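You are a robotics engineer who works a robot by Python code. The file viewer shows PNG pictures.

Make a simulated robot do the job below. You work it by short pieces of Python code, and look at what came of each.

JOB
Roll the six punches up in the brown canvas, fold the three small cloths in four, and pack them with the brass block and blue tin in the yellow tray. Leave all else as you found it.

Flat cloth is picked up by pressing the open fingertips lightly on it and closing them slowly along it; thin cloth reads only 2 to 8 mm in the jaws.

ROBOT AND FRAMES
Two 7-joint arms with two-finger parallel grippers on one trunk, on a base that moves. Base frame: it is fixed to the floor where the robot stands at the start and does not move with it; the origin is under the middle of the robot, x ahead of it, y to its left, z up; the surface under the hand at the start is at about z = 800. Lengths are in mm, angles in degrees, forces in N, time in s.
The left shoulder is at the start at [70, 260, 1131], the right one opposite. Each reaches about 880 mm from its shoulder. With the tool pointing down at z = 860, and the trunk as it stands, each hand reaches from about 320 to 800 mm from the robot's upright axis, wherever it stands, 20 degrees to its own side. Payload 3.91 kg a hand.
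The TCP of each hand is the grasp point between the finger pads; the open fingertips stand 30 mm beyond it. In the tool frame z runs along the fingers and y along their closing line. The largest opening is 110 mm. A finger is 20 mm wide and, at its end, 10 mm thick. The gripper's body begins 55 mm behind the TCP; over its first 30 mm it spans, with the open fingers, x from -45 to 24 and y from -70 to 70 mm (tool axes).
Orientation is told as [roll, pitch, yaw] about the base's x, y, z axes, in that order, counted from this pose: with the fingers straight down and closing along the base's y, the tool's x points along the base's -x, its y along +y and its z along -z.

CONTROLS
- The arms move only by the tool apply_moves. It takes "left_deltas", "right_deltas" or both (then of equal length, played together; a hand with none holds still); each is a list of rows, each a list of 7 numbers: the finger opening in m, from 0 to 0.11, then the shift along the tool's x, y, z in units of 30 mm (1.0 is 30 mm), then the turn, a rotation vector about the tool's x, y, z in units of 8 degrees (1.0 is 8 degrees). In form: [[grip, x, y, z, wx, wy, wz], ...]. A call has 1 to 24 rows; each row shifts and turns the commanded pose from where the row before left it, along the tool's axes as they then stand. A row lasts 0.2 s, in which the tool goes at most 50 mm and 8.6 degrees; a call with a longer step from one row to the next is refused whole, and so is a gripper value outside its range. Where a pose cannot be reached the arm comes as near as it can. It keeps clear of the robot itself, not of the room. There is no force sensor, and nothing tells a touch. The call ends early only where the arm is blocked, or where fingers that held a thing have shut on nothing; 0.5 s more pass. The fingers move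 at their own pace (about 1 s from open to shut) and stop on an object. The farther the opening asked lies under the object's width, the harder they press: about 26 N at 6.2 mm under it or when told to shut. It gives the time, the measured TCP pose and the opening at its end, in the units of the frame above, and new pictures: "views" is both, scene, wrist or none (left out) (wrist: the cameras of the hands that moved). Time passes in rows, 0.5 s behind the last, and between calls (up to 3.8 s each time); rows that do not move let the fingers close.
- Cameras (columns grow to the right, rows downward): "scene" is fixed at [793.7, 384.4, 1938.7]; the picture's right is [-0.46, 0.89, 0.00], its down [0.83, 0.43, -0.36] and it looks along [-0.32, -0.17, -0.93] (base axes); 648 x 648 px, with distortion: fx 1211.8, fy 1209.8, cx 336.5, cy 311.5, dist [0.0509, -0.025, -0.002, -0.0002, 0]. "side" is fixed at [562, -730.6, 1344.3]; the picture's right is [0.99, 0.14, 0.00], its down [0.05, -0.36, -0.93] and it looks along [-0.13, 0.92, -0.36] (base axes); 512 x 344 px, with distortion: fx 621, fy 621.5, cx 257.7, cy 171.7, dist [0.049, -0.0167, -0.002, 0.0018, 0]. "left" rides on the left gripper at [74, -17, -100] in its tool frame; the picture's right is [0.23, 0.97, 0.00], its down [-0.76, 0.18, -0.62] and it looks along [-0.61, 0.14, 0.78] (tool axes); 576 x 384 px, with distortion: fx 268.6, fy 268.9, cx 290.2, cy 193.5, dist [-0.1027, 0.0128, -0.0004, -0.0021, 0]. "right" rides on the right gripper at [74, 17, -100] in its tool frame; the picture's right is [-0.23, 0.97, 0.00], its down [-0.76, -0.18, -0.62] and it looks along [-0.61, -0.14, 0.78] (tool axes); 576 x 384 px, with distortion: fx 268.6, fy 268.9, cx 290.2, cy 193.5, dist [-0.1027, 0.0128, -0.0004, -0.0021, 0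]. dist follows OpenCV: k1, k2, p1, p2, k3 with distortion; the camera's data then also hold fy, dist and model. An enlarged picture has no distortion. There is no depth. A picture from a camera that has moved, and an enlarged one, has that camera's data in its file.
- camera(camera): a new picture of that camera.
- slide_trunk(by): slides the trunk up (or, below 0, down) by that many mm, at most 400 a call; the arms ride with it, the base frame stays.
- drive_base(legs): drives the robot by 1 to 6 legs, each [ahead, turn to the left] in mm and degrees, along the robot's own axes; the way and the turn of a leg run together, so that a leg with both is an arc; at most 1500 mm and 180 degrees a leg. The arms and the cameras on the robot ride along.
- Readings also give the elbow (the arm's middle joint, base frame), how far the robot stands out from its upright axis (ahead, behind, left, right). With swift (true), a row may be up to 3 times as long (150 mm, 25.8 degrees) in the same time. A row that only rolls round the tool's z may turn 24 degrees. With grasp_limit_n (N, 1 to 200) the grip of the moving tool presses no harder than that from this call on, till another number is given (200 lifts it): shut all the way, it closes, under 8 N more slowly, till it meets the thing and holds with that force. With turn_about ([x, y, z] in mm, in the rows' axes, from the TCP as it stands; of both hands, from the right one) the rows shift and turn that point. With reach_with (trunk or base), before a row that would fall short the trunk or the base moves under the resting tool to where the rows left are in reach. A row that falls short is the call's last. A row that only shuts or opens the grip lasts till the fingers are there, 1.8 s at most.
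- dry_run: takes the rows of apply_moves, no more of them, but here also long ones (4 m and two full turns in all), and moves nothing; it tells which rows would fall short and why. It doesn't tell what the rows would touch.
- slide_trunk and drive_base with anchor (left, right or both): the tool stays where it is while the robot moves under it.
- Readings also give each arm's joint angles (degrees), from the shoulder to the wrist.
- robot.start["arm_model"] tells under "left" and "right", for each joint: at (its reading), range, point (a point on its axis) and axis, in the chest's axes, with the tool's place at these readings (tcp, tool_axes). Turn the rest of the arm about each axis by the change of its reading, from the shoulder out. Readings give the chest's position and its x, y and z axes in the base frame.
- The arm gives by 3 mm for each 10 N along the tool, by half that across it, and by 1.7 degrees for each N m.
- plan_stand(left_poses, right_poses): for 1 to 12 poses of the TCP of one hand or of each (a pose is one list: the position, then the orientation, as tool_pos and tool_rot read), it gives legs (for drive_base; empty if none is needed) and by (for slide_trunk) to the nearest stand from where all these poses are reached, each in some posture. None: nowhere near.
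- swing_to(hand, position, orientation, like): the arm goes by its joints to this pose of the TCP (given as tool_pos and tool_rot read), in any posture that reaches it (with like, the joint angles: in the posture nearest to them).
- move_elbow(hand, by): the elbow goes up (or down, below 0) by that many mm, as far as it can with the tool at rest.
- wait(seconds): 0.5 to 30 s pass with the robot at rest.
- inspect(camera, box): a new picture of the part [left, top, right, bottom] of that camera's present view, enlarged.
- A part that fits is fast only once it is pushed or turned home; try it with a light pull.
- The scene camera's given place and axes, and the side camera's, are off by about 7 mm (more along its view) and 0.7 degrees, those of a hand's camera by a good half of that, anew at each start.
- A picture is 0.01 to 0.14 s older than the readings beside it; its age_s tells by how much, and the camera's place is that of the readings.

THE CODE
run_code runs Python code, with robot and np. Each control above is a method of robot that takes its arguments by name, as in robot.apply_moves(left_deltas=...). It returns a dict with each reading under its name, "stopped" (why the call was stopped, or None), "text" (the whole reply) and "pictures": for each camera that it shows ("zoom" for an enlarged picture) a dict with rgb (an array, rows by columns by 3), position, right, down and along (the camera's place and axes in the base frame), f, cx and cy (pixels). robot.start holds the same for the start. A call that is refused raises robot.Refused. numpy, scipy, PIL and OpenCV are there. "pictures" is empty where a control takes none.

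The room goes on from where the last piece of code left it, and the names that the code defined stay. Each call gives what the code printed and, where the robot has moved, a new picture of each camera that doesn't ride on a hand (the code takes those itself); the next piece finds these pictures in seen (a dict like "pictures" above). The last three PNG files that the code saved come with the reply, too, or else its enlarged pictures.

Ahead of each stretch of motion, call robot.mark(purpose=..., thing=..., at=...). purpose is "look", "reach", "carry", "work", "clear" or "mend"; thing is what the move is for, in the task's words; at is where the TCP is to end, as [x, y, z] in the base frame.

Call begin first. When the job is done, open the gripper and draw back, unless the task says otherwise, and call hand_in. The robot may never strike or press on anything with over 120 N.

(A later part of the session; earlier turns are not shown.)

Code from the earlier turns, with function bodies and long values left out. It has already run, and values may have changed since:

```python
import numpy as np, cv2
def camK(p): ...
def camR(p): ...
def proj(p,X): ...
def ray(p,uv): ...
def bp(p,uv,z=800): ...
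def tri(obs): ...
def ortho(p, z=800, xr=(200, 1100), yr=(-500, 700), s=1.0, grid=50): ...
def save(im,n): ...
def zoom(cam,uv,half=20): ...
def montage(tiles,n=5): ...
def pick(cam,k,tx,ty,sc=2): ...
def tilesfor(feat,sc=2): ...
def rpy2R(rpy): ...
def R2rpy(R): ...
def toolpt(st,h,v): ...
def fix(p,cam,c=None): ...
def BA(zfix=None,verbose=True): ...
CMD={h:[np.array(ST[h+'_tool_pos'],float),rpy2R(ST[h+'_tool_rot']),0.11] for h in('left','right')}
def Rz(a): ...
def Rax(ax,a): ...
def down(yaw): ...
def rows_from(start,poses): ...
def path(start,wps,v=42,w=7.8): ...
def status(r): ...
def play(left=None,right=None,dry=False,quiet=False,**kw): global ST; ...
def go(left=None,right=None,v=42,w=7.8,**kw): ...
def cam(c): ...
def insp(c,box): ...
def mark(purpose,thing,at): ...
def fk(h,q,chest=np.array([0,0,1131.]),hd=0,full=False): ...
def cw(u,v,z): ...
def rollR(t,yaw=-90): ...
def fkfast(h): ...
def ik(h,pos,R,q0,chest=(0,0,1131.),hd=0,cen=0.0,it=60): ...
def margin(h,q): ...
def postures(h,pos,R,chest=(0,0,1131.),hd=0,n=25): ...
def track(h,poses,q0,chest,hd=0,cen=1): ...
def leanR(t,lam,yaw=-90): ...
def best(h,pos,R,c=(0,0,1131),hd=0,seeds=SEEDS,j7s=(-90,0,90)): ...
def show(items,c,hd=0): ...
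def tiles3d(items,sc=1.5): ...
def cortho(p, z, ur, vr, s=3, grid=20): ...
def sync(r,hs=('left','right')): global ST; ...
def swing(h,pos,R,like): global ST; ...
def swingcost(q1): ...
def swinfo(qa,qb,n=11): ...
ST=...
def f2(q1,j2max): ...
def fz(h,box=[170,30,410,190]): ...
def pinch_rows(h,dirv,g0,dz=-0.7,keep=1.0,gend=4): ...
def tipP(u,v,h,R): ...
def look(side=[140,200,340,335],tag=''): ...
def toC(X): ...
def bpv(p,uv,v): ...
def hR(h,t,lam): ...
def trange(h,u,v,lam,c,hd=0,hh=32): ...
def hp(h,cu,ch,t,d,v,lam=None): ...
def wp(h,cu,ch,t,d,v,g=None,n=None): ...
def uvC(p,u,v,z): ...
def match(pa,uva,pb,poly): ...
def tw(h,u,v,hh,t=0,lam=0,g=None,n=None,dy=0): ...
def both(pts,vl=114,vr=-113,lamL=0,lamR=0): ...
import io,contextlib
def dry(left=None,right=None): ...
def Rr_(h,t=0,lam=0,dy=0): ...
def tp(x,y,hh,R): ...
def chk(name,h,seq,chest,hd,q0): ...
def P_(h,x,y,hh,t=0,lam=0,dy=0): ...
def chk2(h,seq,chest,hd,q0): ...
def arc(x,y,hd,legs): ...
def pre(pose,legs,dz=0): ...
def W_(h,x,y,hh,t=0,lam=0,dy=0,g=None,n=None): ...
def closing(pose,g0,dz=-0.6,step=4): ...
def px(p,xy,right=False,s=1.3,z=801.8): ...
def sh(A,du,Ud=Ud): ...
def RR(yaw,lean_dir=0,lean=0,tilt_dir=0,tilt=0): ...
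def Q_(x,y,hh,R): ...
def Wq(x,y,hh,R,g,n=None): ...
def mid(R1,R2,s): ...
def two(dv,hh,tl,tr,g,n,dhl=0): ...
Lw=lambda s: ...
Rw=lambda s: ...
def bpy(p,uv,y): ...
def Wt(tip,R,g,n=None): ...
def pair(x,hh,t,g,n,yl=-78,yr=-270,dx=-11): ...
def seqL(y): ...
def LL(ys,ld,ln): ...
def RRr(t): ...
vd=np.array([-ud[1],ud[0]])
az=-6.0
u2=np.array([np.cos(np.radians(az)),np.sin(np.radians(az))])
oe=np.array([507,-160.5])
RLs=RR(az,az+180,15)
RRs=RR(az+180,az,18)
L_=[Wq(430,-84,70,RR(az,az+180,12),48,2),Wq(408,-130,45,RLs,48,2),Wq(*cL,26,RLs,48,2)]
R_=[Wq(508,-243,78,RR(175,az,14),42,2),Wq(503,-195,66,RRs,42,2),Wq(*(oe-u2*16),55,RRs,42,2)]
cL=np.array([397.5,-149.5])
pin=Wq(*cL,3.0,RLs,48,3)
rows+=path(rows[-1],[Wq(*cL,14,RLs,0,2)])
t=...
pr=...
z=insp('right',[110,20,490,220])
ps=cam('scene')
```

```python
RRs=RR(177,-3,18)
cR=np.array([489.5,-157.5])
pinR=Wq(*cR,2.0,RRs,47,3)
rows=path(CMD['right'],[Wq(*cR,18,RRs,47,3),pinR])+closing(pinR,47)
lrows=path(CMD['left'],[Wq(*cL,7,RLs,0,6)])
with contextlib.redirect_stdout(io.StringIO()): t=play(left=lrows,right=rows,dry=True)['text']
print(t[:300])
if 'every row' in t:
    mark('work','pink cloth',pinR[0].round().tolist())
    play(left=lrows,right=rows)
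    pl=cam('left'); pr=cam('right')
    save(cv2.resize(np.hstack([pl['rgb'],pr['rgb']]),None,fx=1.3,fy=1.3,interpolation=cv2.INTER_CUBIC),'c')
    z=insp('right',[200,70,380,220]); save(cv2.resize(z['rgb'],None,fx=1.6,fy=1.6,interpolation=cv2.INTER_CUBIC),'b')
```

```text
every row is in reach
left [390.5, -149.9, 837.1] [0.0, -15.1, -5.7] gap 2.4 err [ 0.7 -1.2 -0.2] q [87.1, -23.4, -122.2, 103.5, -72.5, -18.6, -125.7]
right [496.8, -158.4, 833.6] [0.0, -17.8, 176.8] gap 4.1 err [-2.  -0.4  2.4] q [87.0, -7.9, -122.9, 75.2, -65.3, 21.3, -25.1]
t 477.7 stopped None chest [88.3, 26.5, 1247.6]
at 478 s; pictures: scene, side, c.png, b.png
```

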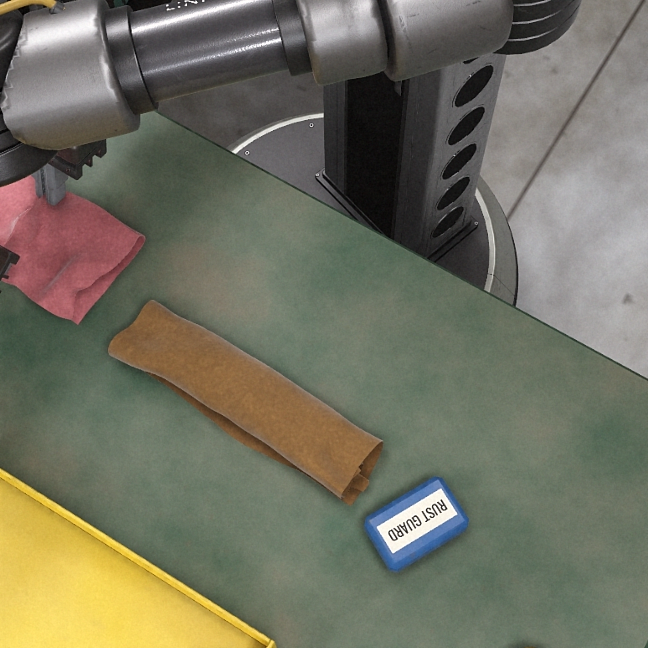

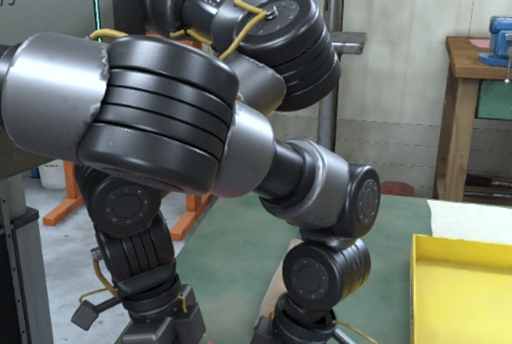

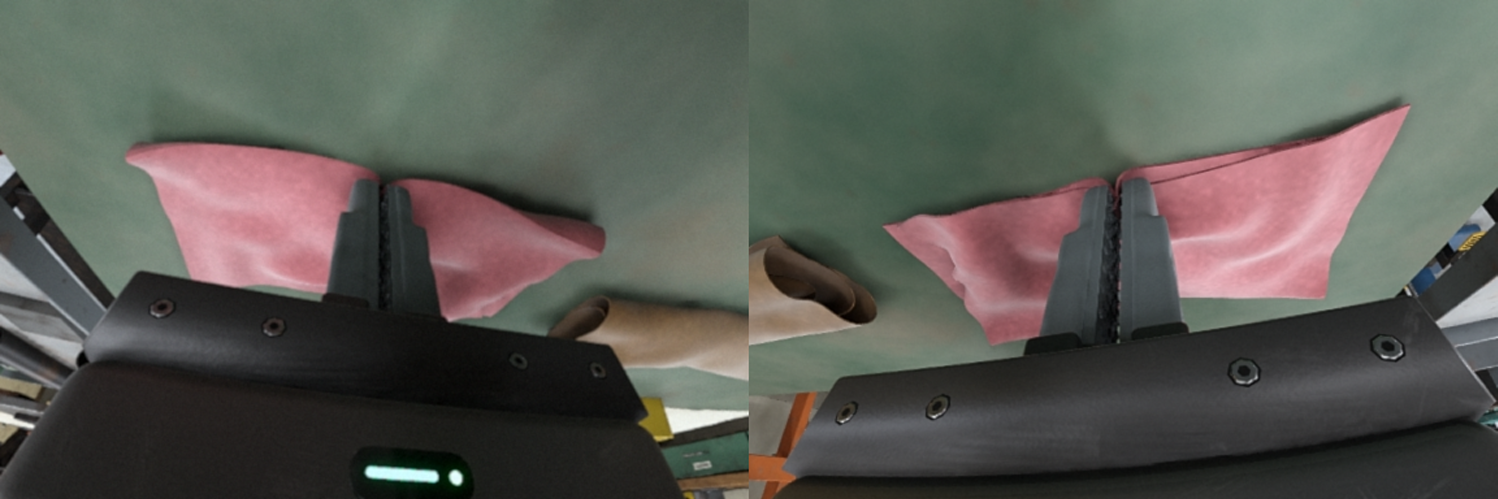

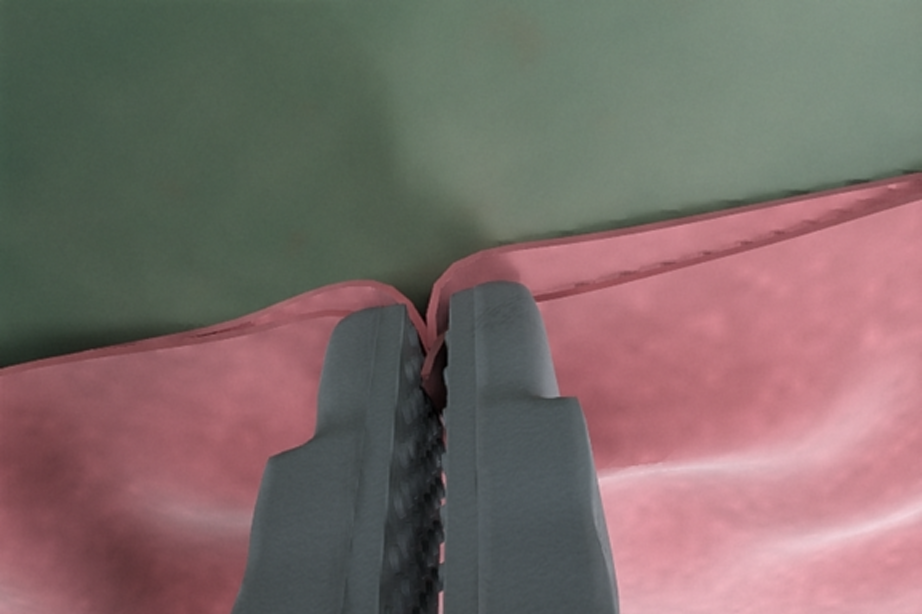

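```python
cL2=cL+[-1.5,-14]; cR2=cR+[1.5,-14]
L_=[Wq(*(cL+[-1,-2]),40,RLs,0,3),Wq(*cL2,124,RR(-5,175,13),0,6)]
R_=[Wq(*(cR+[1,-2]),38,RRs,0,3),Wq(*cR2,123,RR(175,-5,16),0,6)]
t=dry(left=L_,right=R_); print(t[:400])
if 'every row' in t:
    mark('work','pink cloth',L_[-1][0].round().tolist())
    go(left=L_,right=R_)
    pl=cam('left'); pr=cam('right')
    save(cv2.resize(np.hstack([pl['rgb'],pr['rgb']]),None,fx=1.3,fy=1.3,interpolation=cv2.INTER_CUBIC),'c')
```

```text
every row is in reach
left [389.6, -164.0, 954.0] [0.2, -13.1, -4.9] gap 2.4 err [ 0.3 -1.1 -0.5] q [103.9, -21.5, -109.2, 111.2, -74.1, -3.2, -121.6]
right [497.6, -173.6, 953.7] [-0.1, -16.3, 174.7] gap 4.1 err [-1.6 -1.4  0.6] q [100.3, -1.5, -114.8, 88.9, -70.1, 26.5, -17.7]
t 479.9 stopped None chest [88.4, 26.1, 1247.0]
at 481 s; pictures: scene, side, c.png
```

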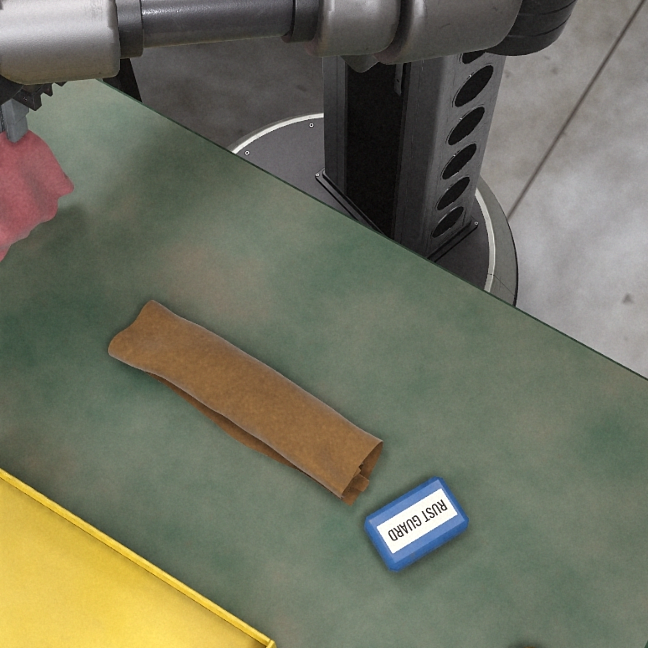

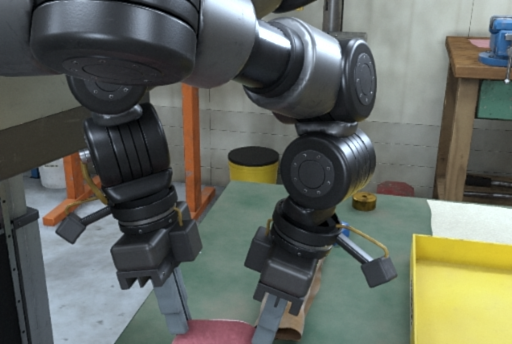

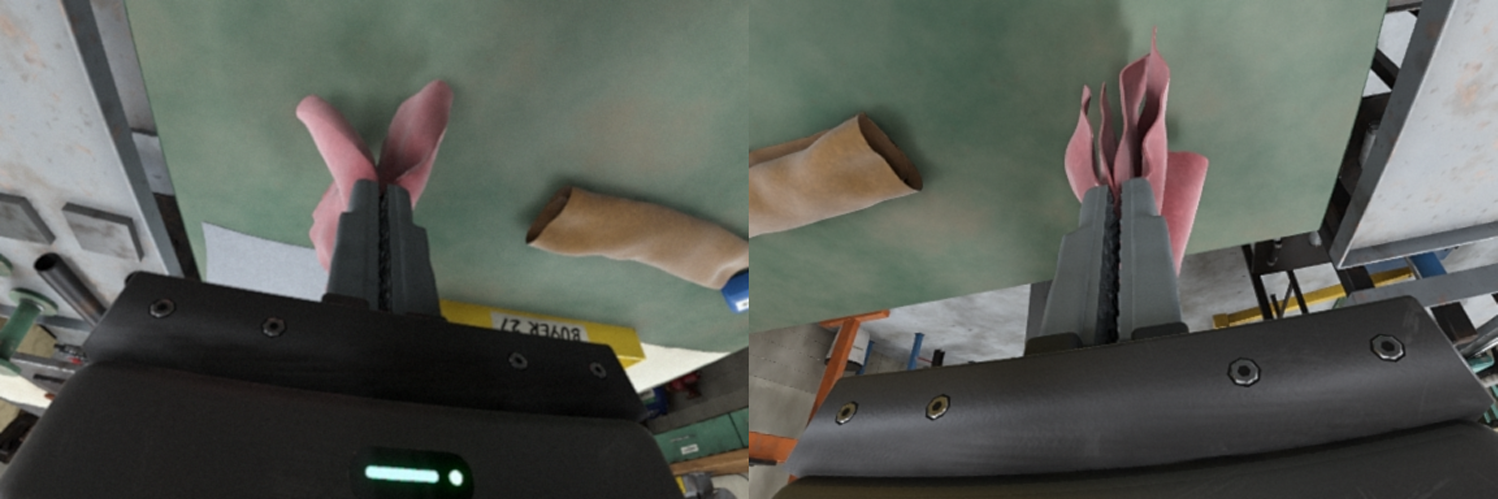

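```python
ps=cam('scene')
print(tri([(ps,(73,190)),(pl,(447/1.3,83/1.3))]))
print(tri([(pr,(1205/1.3-576,155/1.3)),(pl,(303/1.3,99/1.3))]))
print([px(pr,q,True,z=825) for q in[(1087,86),(1104,83),(1122,72),(1155,28)]])
def lay(tl,tr,s0=0):
    L_=[];R_=[]
    for dv,h,f,n in[(-12,116,0.5,3),(10,98,0.9,2),(50,86,1,2),(80,55,1,3),(108,10,1,4)]:
        L_.append(Wq(*(cL2+vd*(dv+s0)),h+1,RR(-5,175,13,85,tl*f),0,n)); R_.append(Wq(*(cR2+vd*(dv+s0)),h,RR(175,-5,16,85,tr*f),0,n))
    return L_,R_
for tl,tr in((30,30),(30,20),(25,12),(20,6)):
    L_,R_=lay(tl,tr); print(tl,tr,dry(left=L_,right=R_)[:420])
```

```text
(array([ 385.77747722, -127.70859888,  819.9926546 ]), [np.float64(1.3), np.float64(1.3)])
(array([ 409.63995717, -216.42002543,  823.01459992]), [np.float64(1.0), np.float64(1.0)])
[array([ 488.9, -156.1]), array([ 487.2, -166.2]), array([ 490. , -178.4]), array([ 507.4, -202.8])]
30 30 left hand would fall short: row 7, 11, 12, 13, 14 (row 7: the arm would meet the other arm; short by 11.0 mm and 1.0 degrees; another posture of the arm reaches the last pose; with reach_with the robot looks for a place from which the rows are in reach)
right hand would fall short: row 5, 6, 7, 8, 9, 10, 11, 12, 13, 14 (row 5: joint 2, 5 at its end (1 is at the shoulder); short by 6.0 mm and 2.0 degrees; no clear pos
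30 20 left hand would fall short: row 8, 12, 13, 14 (row 8: the arm would meet the other arm; short by 14.0 mm and 0.0 degrees; another posture of the arm reaches the last pose; with reach_with the robot looks for a place from which the rows are in reach)
right hand would fall short: row 7, 8, 9, 10, 11, 12, 13, 14 (row 7: joint 2, 5 at its end (1 is at the shoulder); short by 8.0 mm and 1.0 degrees; no clear posture reach
25 12 left hand would fall short: row 12 (row 12: the arm would meet the other arm; short by 13.0 mm and 0.0 degrees; another posture of the arm reaches the last pose; with reach_with the robot looks for a place from which the rows are in reach)
right hand would fall short: row 12, 13, 14 (row 12: joint 2, 5 at its end (1 is at the shoulder); short by 15.0 mm and 0.0 degrees; no clear posture reaches the last pose from her
20 6 every row is in reach
at 482 s; pictures: scene, side
```

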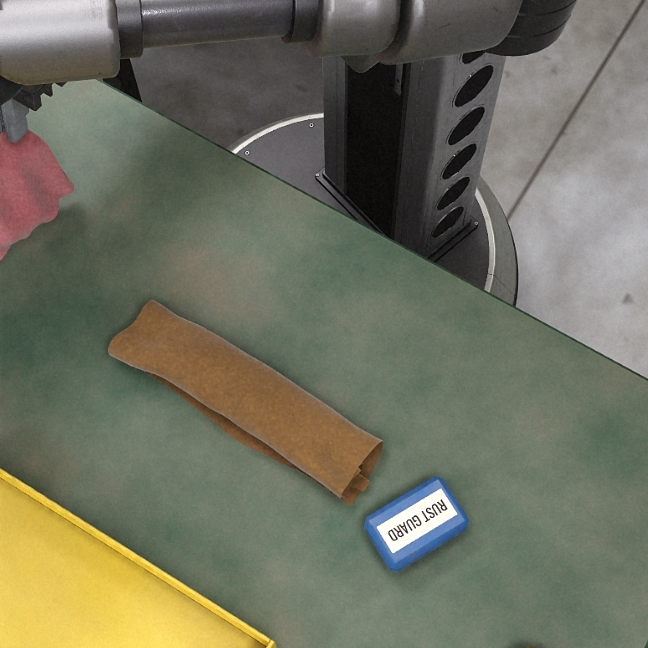

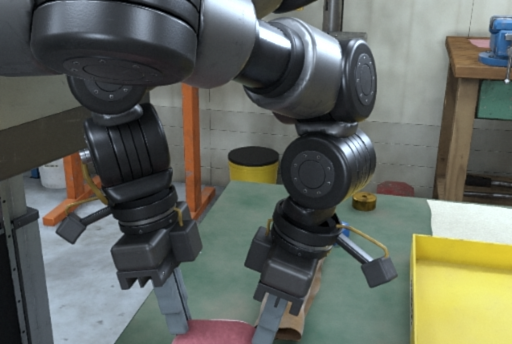

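```python
L_,R_=lay(20,6)
mark('work','pink cloth',L_[-1][0].round().tolist())
go(left=L_[:4],right=R_[:4])
pl=cam('left'); pr=cam('right')
save(cv2.resize(np.hstack([pl['rgb'],pr['rgb']]),None,fx=1.3,fy=1.3,interpolation=cv2.INTER_CUBIC),'c')
```

```text
left [397.7, -73.3, 883.8] [-20.5, -12.5, -0.3] gap 2.4 err [ 0.6 -0.  -1. ] q [90.8, -9.2, -123.7, 134.6, -69.7, -45.7, -109.1]
right [504.4, -90.4, 884.9] [5.9, -15.9, 173.1] gap 4.1 err [-2.1 -0.9 -0.1] q [92.3, -18.4, -119.7, 73.0, -71.0, 24.8, -15.2]
t 484.8 stopped None chest [89.0, 26.5, 1247.0]
at 485 s; pictures: scene, side, c.png
```

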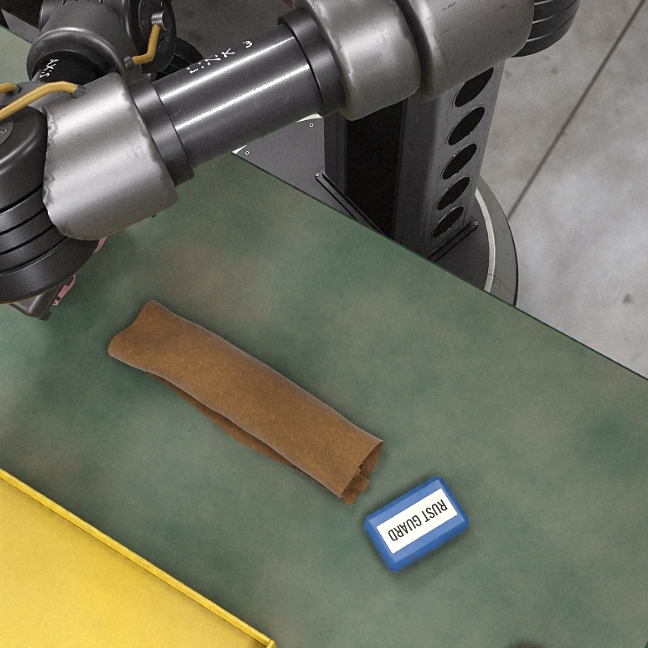

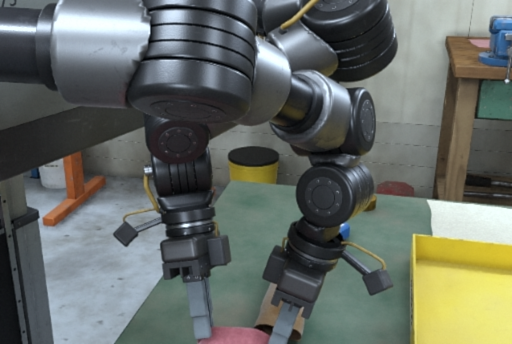

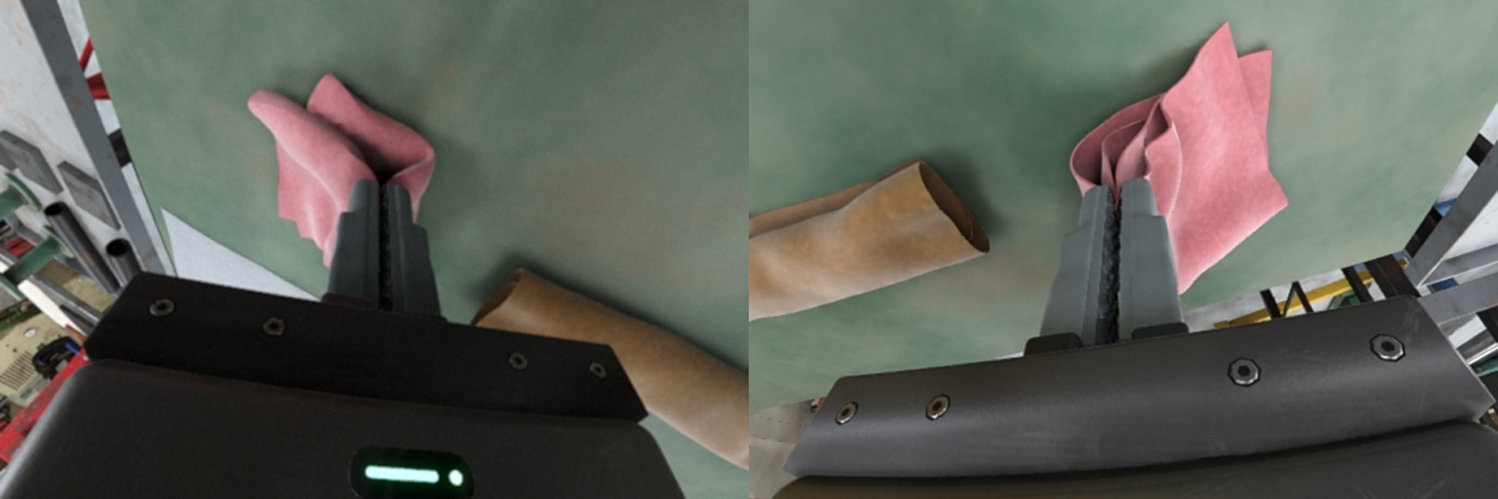

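```python
La=[L_[4],Wq(*(cL2+vd*114),14,RR(-5,175,13,85,16),24,2),Wq(*(cL2+vd*122),18,RR(-5,175,13,85,8),44,2),Wq(*(cL2+vd*122+[0,0]),45,RR(-5,175,12,85,4),46,2),Wq(*(cL2+vd*135+[10,0]),110,RR(0,175,8),46,3)]
Ra=[R_[4],Wq(*(cR2+vd*114),13,RR(175,-5,16,85,4),24,2),Wq(*(cR2+vd*120),17,RR(175,-5,16,85,0),44,2),Wq(*(cR2+vd*118),45,RR(175,-5,14),46,2),Wq(*(cR2+vd*50+[40,0]),115,RR(170,-5,8),46,3)]
t=dry(left=La,right=Ra); print(t[:500])
if 'every row' in t:
    go(left=La[:1],right=Ra[:1],quiet=True)
    mark('clear','pink cloth',La[-1][0].round().tolist())
    go(left=La[1:],right=Ra[1:])
    pl=cam('left'); pr=cam('right')
    save(cv2.resize(np.hstack([pl['rgb'],pr['rgb']]),None,fx=1.3,fy=1.3,interpolation=cv2.INTER_CUBIC),'c')
    save(np.hstack([ortho(p,z=807,xr=(350,570),yr=(-240,0),s=2.6,grid=20) for p in (pl,pr)]),'a')
```

```text
every row is in reach
left [414.9, -29.1, 940.4] [-0.8, -8.0, 0.2] gap 44.2 err [ 1.3 -0.5 -0.6] q [103.9, -5.9, -116.8, 136.0, -67.6, -13.1, -110.5]
right [537.7, -123.0, 945.7] [0.6, -8.1, 169.6] gap 44.2 err [-1.8 -0.9 -0.3] q [99.4, -8.6, -114.0, 82.5, -67.9, 20.3, -10.4]
t 488.7 stopped None chest [89.4, 27.0, 1247.5]
at 489 s; pictures: scene, side, c.png, a.png
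```

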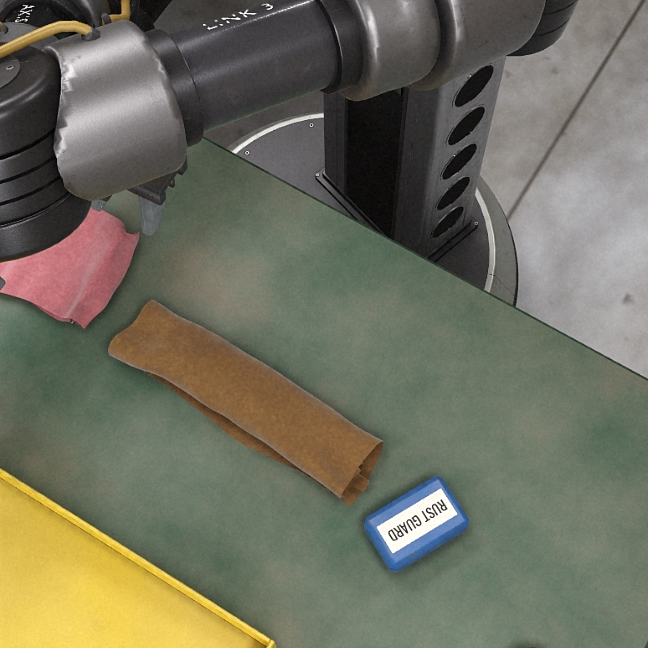

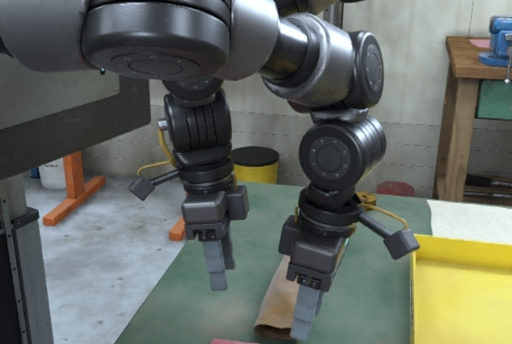

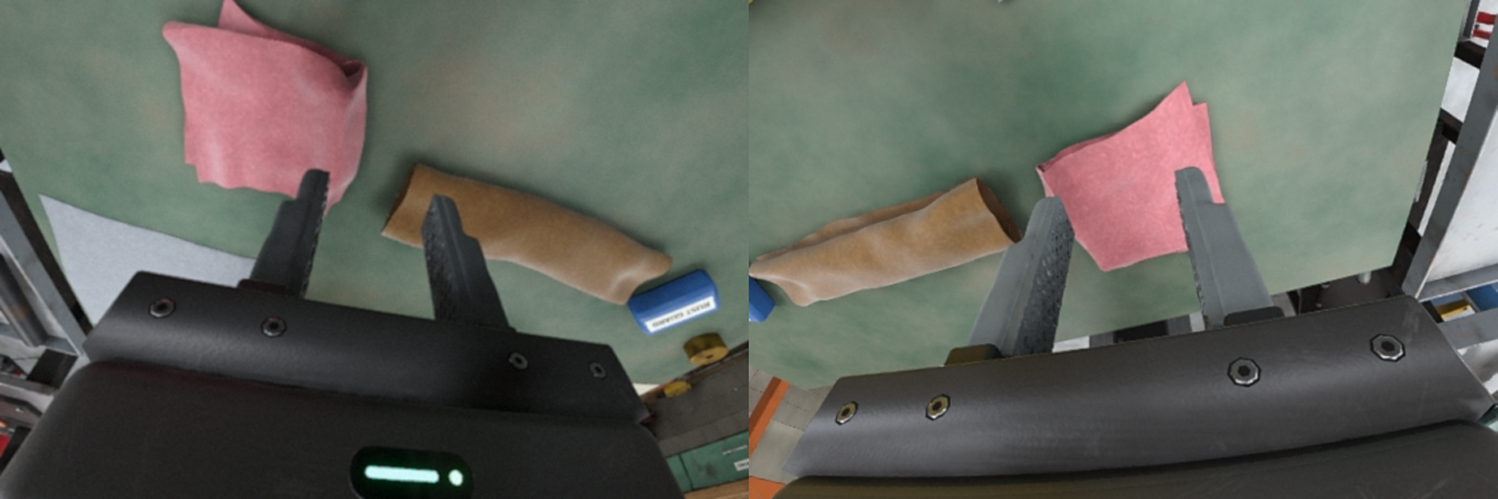

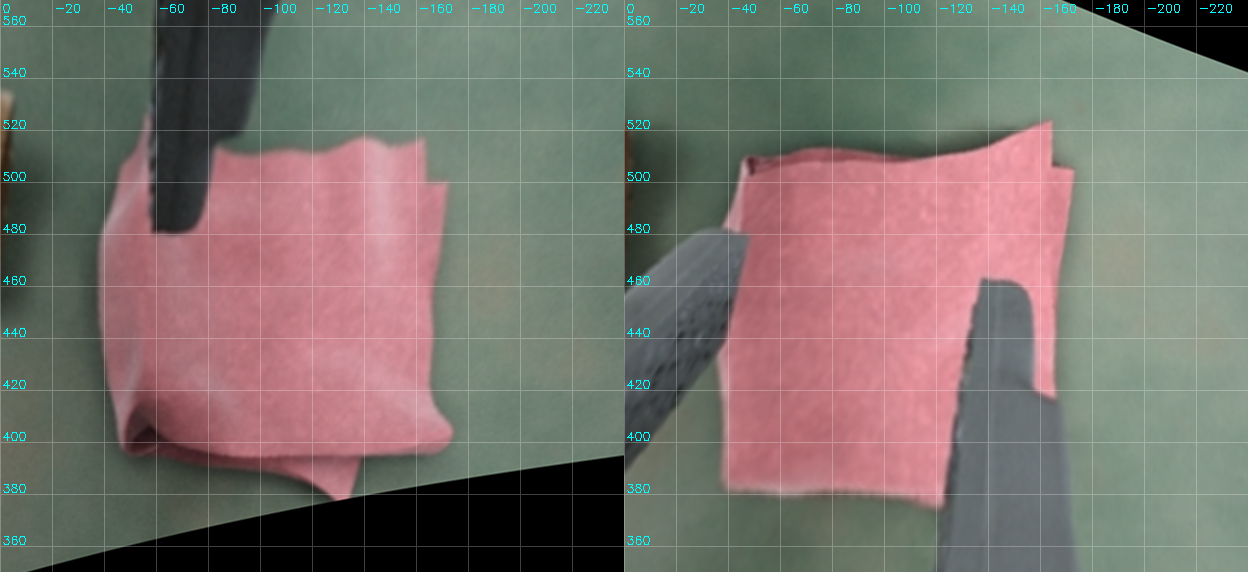

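```python
z=insp('left',[110,0,310,180]); save(cv2.resize(z['rgb'],None,fx=1.7,fy=1.7,interpolation=cv2.INTER_CUBIC),'a')
z=insp('right',[200,45,390,220]); save(cv2.resize(z['rgb'],None,fx=1.7,fy=1.7,interpolation=cv2.INTER_CUBIC),'b')
z=insp('scene',[0,190,160,350]); save(z['rgb'],'c')
ps=cam('scene')
print(tri([(ps,(139,234)),(pl,(348/1.3,64/1.3))]),tri([(ps,(84,328)),(pr,(1037/1.3-576,167/1.3))]))
```

```text
(array([396.53587435, -53.31593357, 806.32317735]), [np.float64(5.1), np.float64(5.1)]) (array([507.84813885, -45.75178225, 804.84373789]), [np.float64(0.6), np.float64(0.6)])
at 489 s; pictures: a.png, b.png, c.png
```

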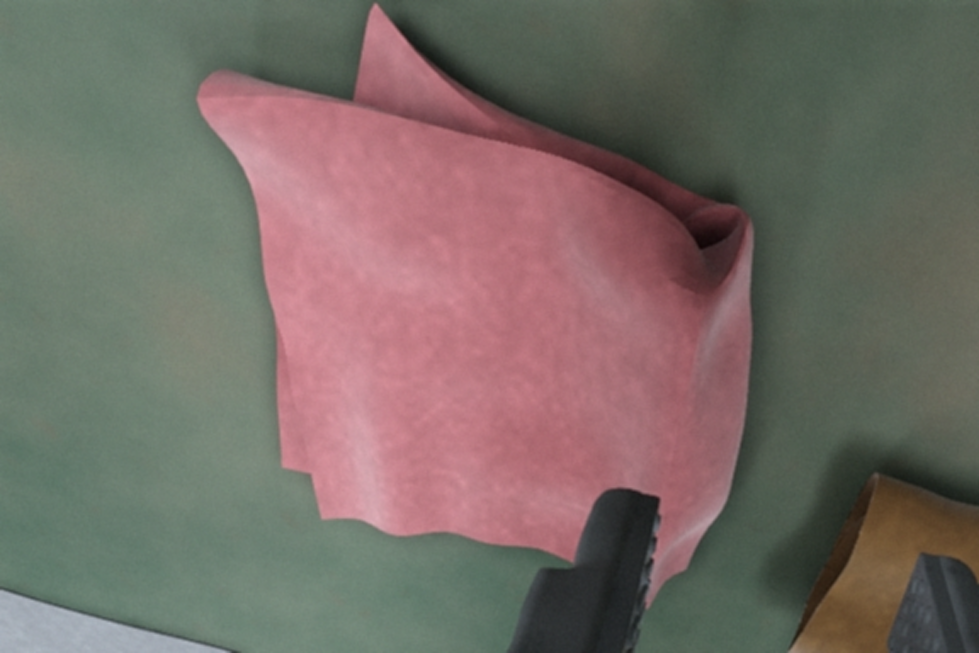

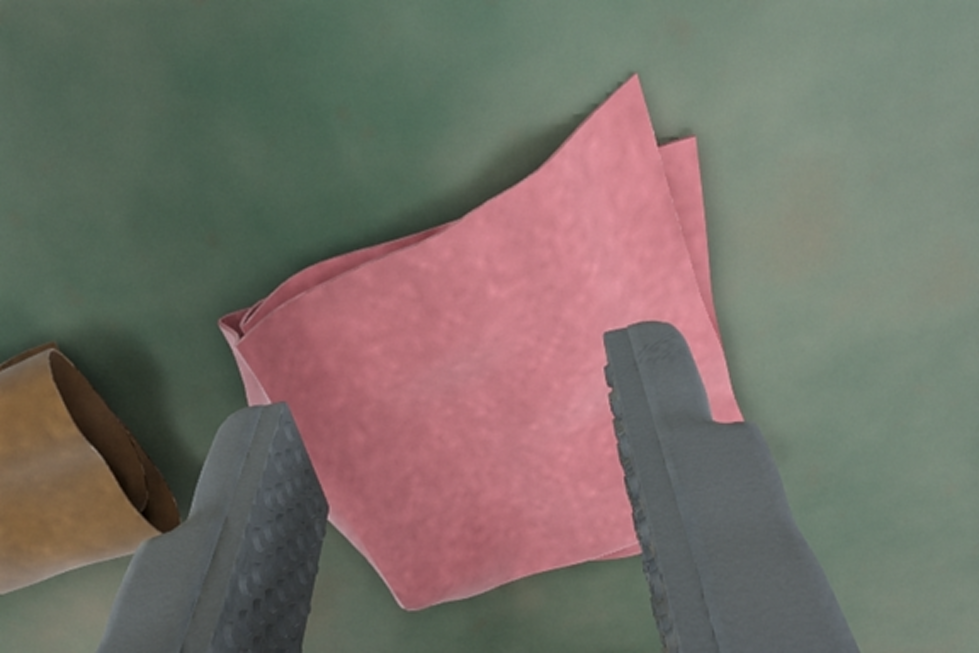

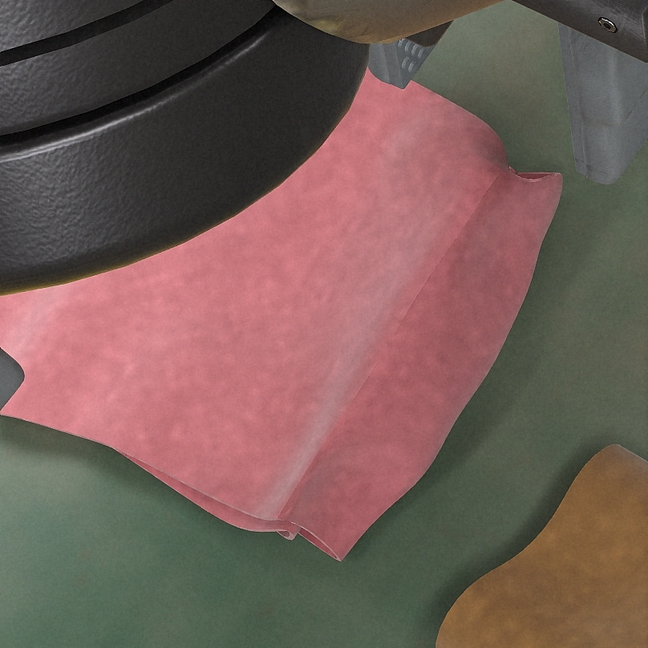

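```python
azg=-8.0
ug=np.array([np.cos(np.radians(azg)),np.sin(np.radians(azg))]); vg=np.array([-ug[1],ug[0]])
gL=np.array([727,-140.]); gR=np.array([705,-315.])
def fold1(gL,gR,az,sgn=-1,yl=None,yr=None,extra=0):
    u=np.array([np.cos(np.radians(az)),np.sin(np.radians(az))])*sgn; td=az if sgn>0 else az+180
    yl=az+90 if yl is None else yl; yr=az+90 if yr is None else yr
    out=[]
    for c,y,ld in((gL,yl,az+90),(gR,yr,az-90)):
        F=lambda du,h,t,g,n,ln=4: Wq(*(c+u*du),h,RR(y,ld,ln,td,t),g,n)
        out.append(dict(hover=F(0,100,0,46,1),pin=[F(0,18,0,46,4,2),F(0,-1,0,46,3,1.5)],
            lay=[F(-2,40,0,0,3),F(-12,122,0,0,4),F(8,104,3,0,2),F(38,88,8,0,2),F(78,50,18,0,3),F(118+extra,9,28,0,4)],
            rel=[F(131+extra,13,24,30,2),F(151+extra,14,12,40,2),F(148+extra,70,0,46,3)]))
    return out
A,B=fold1(gL,gR,azg)
Lh=[Wq(480,-45,120,RR(15,130,4),46),A['hover']]; Rh=[Wq(580,-215,120,RR(150,-30,6),46),B['hover']]
print(dry(left=Lh+A['pin']+A['lay']+A['rel'],right=Rh+B['pin']+B['lay']+B['rel'])[:600])
chest=np.array(ST['chest position']); q0L=ST['left_joint angles']; q0R=ST['right_joint angles']
for ch in(1247,1200,1150):
    c=[chest[0],chest[1],ch]
    print(ch,chk2('left',[CMD['left']]+Lh+A['pin']+A['lay']+A['rel'],c,-21.8,q0L)[0],chk2('right',[CMD['right']]+Rh+B['pin']+B['lay']+B['rel'],c,-21.8,q0R)[0])
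```

```text
right hand would fall short: row 7, 8, 9, 10, 11, 12, 13, 14 (row 7: joint 3 at its end (1 is at the shoulder); short by 8.0 mm and 8.0 degrees; another posture of the arm reaches the last pose; with reach_with the robot looks for a place from which the rows are in reach)
1247 [11, 21, 15, 13, 15, 20, 22, 24, 23, 18, 18, 21, 23] [17, -9, -27, -32, -28, -23, -7, 21, 27, 31, 30, 26, 23]
1200 [8, 22, 18, 17, 18, 20, 22, 23, 23, 17, 18, 21, 24] [17, -3, -17, -22, -19, -17, -3, 22, 26, 30, 28, 25, 23]
1150 [7, 21, 19, 18, 20, 17, 20, 23, 23, 18, 19, 21, 24] [18, -4, -10, -13, -11, -24, -6, 20, 25, 28, 27, 25, 23]
at 489 s; pictures: scene, side
```

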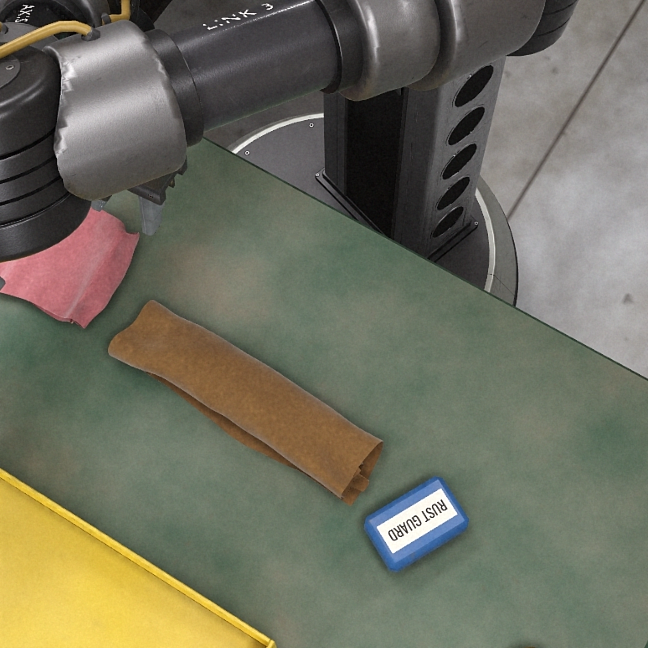

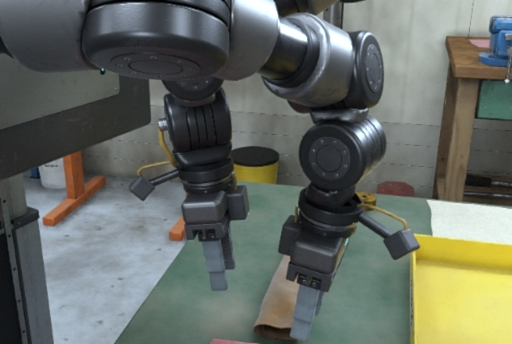

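```python
def uv(az): 
    u=np.array([np.cos(np.radians(az)),np.sin(np.radians(az))]); return u,np.array([-u[1],u[0]])
def fold2(sp,az,fin,faz,w=121,tilt=28):
    """left = near/spine, right = far/open edge; pair then turns -90 and is laid toward azimuth faz+180; fin = final tip centre"""
    u,v=uv(az); cL=sp+u*14; cR=sp+u*(w-12); c0=(cL+cR)/2; d=np.linalg.norm(cR-cL)/2+1
    uf,vf=uv(faz); out=[]
    for sg,c,ln in((1,cL,15),(-1,cR,18)):
        def G(cen,a,h,g,n,t=0,dd=d):
            # a = azimuth from left hand to right hand
            e=uv(a)[0]; return Wq(*(cen-sg*e*dd),h,RR(a+180,a+180 if sg>0 else a,ln if a==az else ln-2,faz+180,t),g,n)
        st=fin+uf*150; a1=faz-90
        out.append(dict(pin=[G(c0,az,45,47,3,0,d-1),G(c0,az,2.5,47,3,0,d-1)],
          lift=[G(c0,az,40,0,3),G(c0*0.8+st*0.2,az-12,126,0,4),G(c0*0.4+st*0.6,(az+a1)/2-8,128,0,5),G(st,a1,120,0,5,6)],
          lay=[G(fin+uf*128,a1,99,0,2,16),G(fin+uf*90,a1,86,0,2,22),G(fin+uf*58,a1,52,0,3,26),G(fin+uf*28,a1,14,0,3,tilt),G(fin,a1,12,0,3,tilt)],
          rel=[G(fin-uf*8,a1,16,26,2,tilt-4),G(fin-uf*26,a1,18,40,2,14),G(fin-uf*24,a1,75,46,3,0)]))
    return out
spg=(gL+gR)/2-ug*139
C,D=fold2(spg,azg,np.array([590,-235.]),-8)
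def full(A,C): return [A['hover']]+A['pin']+A['lay']+A['rel']+C['pin']+C['lift']+C['lay']+C['rel']
for bx,by,hd in((170,20,-20),(170,0,-15),(185,25,-20),(185,20,-12),(150,0,-18)):
  for ch in(1247,1180):
    c=[bx,by,ch]
    qL=best('left',A['hover'][0],A['hover'][1],c,hd) if False else None
    sl=full(A,C); sr=full(B,D)
    qa,_,_=ik('left',sl[0][0],sl[0][1],[100,5,-125,90,-55,10,-60],c,hd,cen=1); qb,_,_=ik('right',sr[0][0],sr[0][1],[100,5,-125,80,-55,20,60],c,hd,cen=1)
    ml=chk2('left',sl,c,hd,qa)[0]; mr=chk2('right',sr,c,hd,qb)[0]
    print(bx,by,hd,ch,round(np.hypot(bx-286,by+298)),min(ml),min(mr),'\n  ',ml,'\n  ',mr)
```

```text
170 20 -20 1247 338 4 -14 
   [21, 20, 22, 24, 24, 24, 21, 9, 9, 14, 20, 5, 4, 4, 5, 14, 22, 23, 22, 20, 17, 15, 15, 16, 20] 
   [23, 23, 23, 22, 23, 25, 27, 29, 28, 25, 24, 1, -14, -9, 1, 6, 25, 30, 34, 36, 34, 29, 29, 29, 27]
170 20 -20 1180 338 3 1 
   [22, 22, 23, 24, 24, 24, 21, 11, 11, 14, 20, 4, 3, 4, 6, 14, 23, 24, 22, 18, 14, 10, 10, 14, 19] 
   [22, 22, 22, 21, 22, 24, 26, 21, 20, 21, 24, 2, 1, 1, 2, 5, 23, 29, 32, 31, 26, 21, 21, 22, 25]
170 0 -15 1247 320 1 5 
   [17, 16, 17, 20, 20, 22, 19, 11, 10, 15, 18, 2, 1, 1, 3, 11, 18, 19, 20, 18, 16, 13, 13, 14, 18] 
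   [24, 24, 23, 22, 23, 25, 26, 24, 23, 24, 24, 9, 5, 6, 11, 16, 25, 30, 33, 31, 28, 24, 24, 24, 26]
170 0 -15 1180 320 1 10 
   [18, 17, 18, 20, 21, 22, 19, 9, 10, 12, 18, 2, 1, 1, 3, 11, 18, 20, 20, 16, 13, 9, 9, 12, 17] 
   [23, 23, 23, 22, 22, 24, 25, 16, 15, 16, 20, 10, 10, 10, 11, 14, 24, 29, 31, 25, 21, 16, 16, 16, 20]
185 25 -20 1247 338 2 1 
   [21, 20, 21, 24, 24, 24, 19, 8, 7, 13, 18, 3, 2, 2, 4, 12, 21, 23, 21, 17, 14, 12, 12, 13, 18] 
   [23, 23, 23, 22, 23, 25, 27, 26, 25, 25, 24, 5, 1, 2, 6, 12, 25, 30, 34, 34, 31, 26, 26, 27, 26]
185 25 -20 1180 338 2 6 
   [22, 21, 22, 24, 24, 24, 19, 8, 8, 11, 18, 2, 2, 2, 4, 13, 22, 23, 20, 16, 11, 7, 8, 11, 17] 
   [23, 23, 22, 22, 22, 24, 26, 18, 18, 19, 23, 7, 6, 7, 8, 10, 24, 29, 32, 28, 24, 19, 19, 19, 22]
185 20 -12 1247 334 -7 16 
   [9, 8, 9, 12, 13, 15, 12, 6, 7, 8, 12, -7, -6, -7, 1, 4, 10, 12, 13, 11, 10, 7, 7, 8, 11] 
   [23, 24, 24, 22, 23, 24, 25, 20, 18, 19, 21, 16, 17, 17, 16, 20, 25, 30, 31, 26, 24, 20, 19, 20, 21]
185 20 -12 1180 334 -8 10 
   [10, 10, 11, 12, 13, 15, 12, 2, 3, 5, 11, -8, -8, -8, 1, 5, 11, 12, 13, 10, 6, 3, 3, 6, 10] 
   [22, 23, 23, 21, 22, 23, 21, 11, 10, 11, 15, 15, 16, 16, 16, 18, 24, 28, 27, 20, 16, 12, 11, 12, 15]
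150 0 -18 1247 328 6 -26 
   [21, 20, 21, 23, 24, 24, 22, 11, 11, 15, 22, 7, 6, 6, 8, 15, 22, 23, 24, 22, 21, 18, 18, 19, 22] 
   [23, 23, 23, 22, 23, 24, 27, 29, 27, 25, 24, -14, -26, -23, -8, 3, 24, 30, 34, 36, 35, 30, 30, 30, 27]
150 0 -18 1180 328 6 -6 
   [22, 21, 22, 23, 24, 24, 22, 14, 14, 17, 23, 6, 6, 6, 8, 16, 22, 23, 24, 21, 18, 14, 14, 17, 22] 
   [22, 22, 22, 21, 22, 24, 26, 23, 22, 23, 24, 1, -6, -3, 1, 3, 22, 29, 32, 32, 28, 22, 22, 23, 27]
at 489 s; pictures: none, as the robot has not moved
```

```python
A,B=fold1(gL,gR,azg,extra=18)
spg=(gL+gR)/2-ug*157
C,D=fold2(spg,azg,np.array([580,-240.]),-8)
print(spg)
for bx,by,hd in((155,7,-16.8),(156,9,-15),(154,5,-19)):
  for ch in(1247,1200):
    c=[bx,by,ch]
    sl=full(A,C); sr=full(B,D)
    qa,_,_=ik('left',sl[0][0],sl[0][1],[100,5,-125,90,-55,10,-60],c,hd,cen=1); qb,_,_=ik('right',sr[0][0],sr[0][1],[100,5,-125,80,-55,20,60],c,hd,cen=1)
    ml=chk2('left',sl,c,hd,qa)[0]; mr=chk2('right',sr,c,hd,qb)[0]
    print(bx,by,hd,ch,round(np.hypot(bx-286,by+298)),min(ml),min(mr),'\n  ',ml,'\n  ',mr)
```

```text
[ 560.52791321 -205.64982315]
155 7 -16.8 1247 332 2 2 
   [18, 16, 18, 20, 21, 23, 21, 9, 9, 14, 19, 3, 2, 2, 4, 12, 19, 20, 21, 18, 16, 14, 14, 15, 18] 
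   [23, 23, 23, 22, 23, 24, 26, 25, 24, 25, 24, 6, 2, 3, 8, 13, 25, 30, 34, 34, 31, 27, 26, 27, 26]
155 7 -16.8 1200 332 2 6 
   [19, 18, 19, 21, 22, 23, 21, 10, 11, 13, 19, 3, 2, 2, 4, 12, 19, 20, 20, 17, 14, 10, 11, 13, 18] 
   [22, 22, 22, 21, 22, 24, 26, 20, 19, 19, 23, 8, 6, 7, 9, 12, 24, 29, 32, 30, 26, 21, 21, 21, 24]
156 9 -15 1247 333 1 7 
   [14, 13, 14, 17, 18, 20, 19, 10, 10, 13, 17, 1, 1, 1, 2, 9, 15, 17, 18, 16, 15, 12, 12, 13, 16] 
   [23, 23, 23, 22, 23, 24, 26, 24, 23, 23, 23, 10, 7, 8, 12, 16, 25, 30, 34, 32, 30, 25, 25, 25, 26]
156 9 -15 1200 333 1 10 
   [15, 14, 16, 17, 18, 21, 19, 9, 9, 11, 17, 1, 1, 1, 2, 10, 16, 17, 18, 15, 12, 9, 9, 11, 16] 
   [23, 23, 23, 21, 22, 24, 25, 18, 17, 18, 21, 11, 10, 11, 12, 14, 24, 29, 32, 28, 24, 19, 19, 20, 23]
154 5 -19 1247 331 5 -3 
   [22, 21, 22, 23, 24, 24, 22, 8, 8, 13, 21, 6, 5, 5, 6, 15, 22, 23, 23, 21, 18, 16, 16, 17, 21] 
   [23, 23, 22, 22, 23, 25, 27, 27, 26, 25, 24, 1, -3, 1, 3, 9, 25, 30, 34, 36, 33, 29, 28, 29, 27]
154 5 -19 1200 331 4 1 
   [23, 22, 23, 23, 24, 24, 22, 10, 11, 15, 21, 5, 4, 4, 7, 15, 22, 24, 23, 19, 16, 12, 13, 15, 20] 
   [22, 22, 22, 21, 22, 24, 26, 22, 21, 22, 24, 4, 1, 2, 5, 8, 24, 29, 32, 32, 28, 23, 23, 24, 27]
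at 489 s; pictures: none, as the robot has not moved
```

```python
mark('reach','grey cloth',[727,-140,931])
r=robot.drive_base(legs=[[70,4.5]]); 
old=ST['robot x, y, heading']; sync(r); print(r['robot x, y, heading'],r['stopped'],r['left_tool_pos'],r['right_tool_pos'],r['left_tool_rot'],r['right_tool_rot'])
Lh=[Wq(545,-45,118,RR(22,130,4),46),A['hover']]; Rh=[Wq(630,-225,118,RR(145,-30,6),46),B['hover']]
t=dry(left=Lh,right=Rh); print(t[:300])
if 'every row' in t:
    go(left=Lh,right=Rh)
    pl=cam('left'); pr=cam('right')
    save(cv2.resize(np.hstack([pl['rgb'],pr['rgb']]),None,fx=1.3,fy=1.3,interpolation=cv2.INTER_CUBIC),'c')
    save(np.hstack([ortho(p,z=802,xr=(550,890),yr=(-400,-50),s=2.0,grid=20) for p in (pl,pr)]),'a')
```

```text
[152.8, -0.2, -17.4] None [485.0, -28.4, 940.2] [614.9, -112.2, 945.5] [-0.7, -8.0, 4.7] [0.5, -8.2, 174.1]
every row is in reach
left [727.2, -137.5, 931.3] [0.1, 4.0, 81.9] gap 44.2 err [-0.1  0.4  0.1] q [96.1, 0.7, -115.3, 70.4, -63.9, 14.7, -98.5]
right [704.5, -316.8, 931.4] [0.3, -3.9, 82.0] gap 44.2 err [-0.2  0.3  0.2] q [92.6, 11.5, -108.5, 65.1, -71.9, 12.7, 45.6]
t 493.4 stopped None chest [155.4, 2.5, 1246.1]
at 493 s; pictures: scene, side, c.png, a.png
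```

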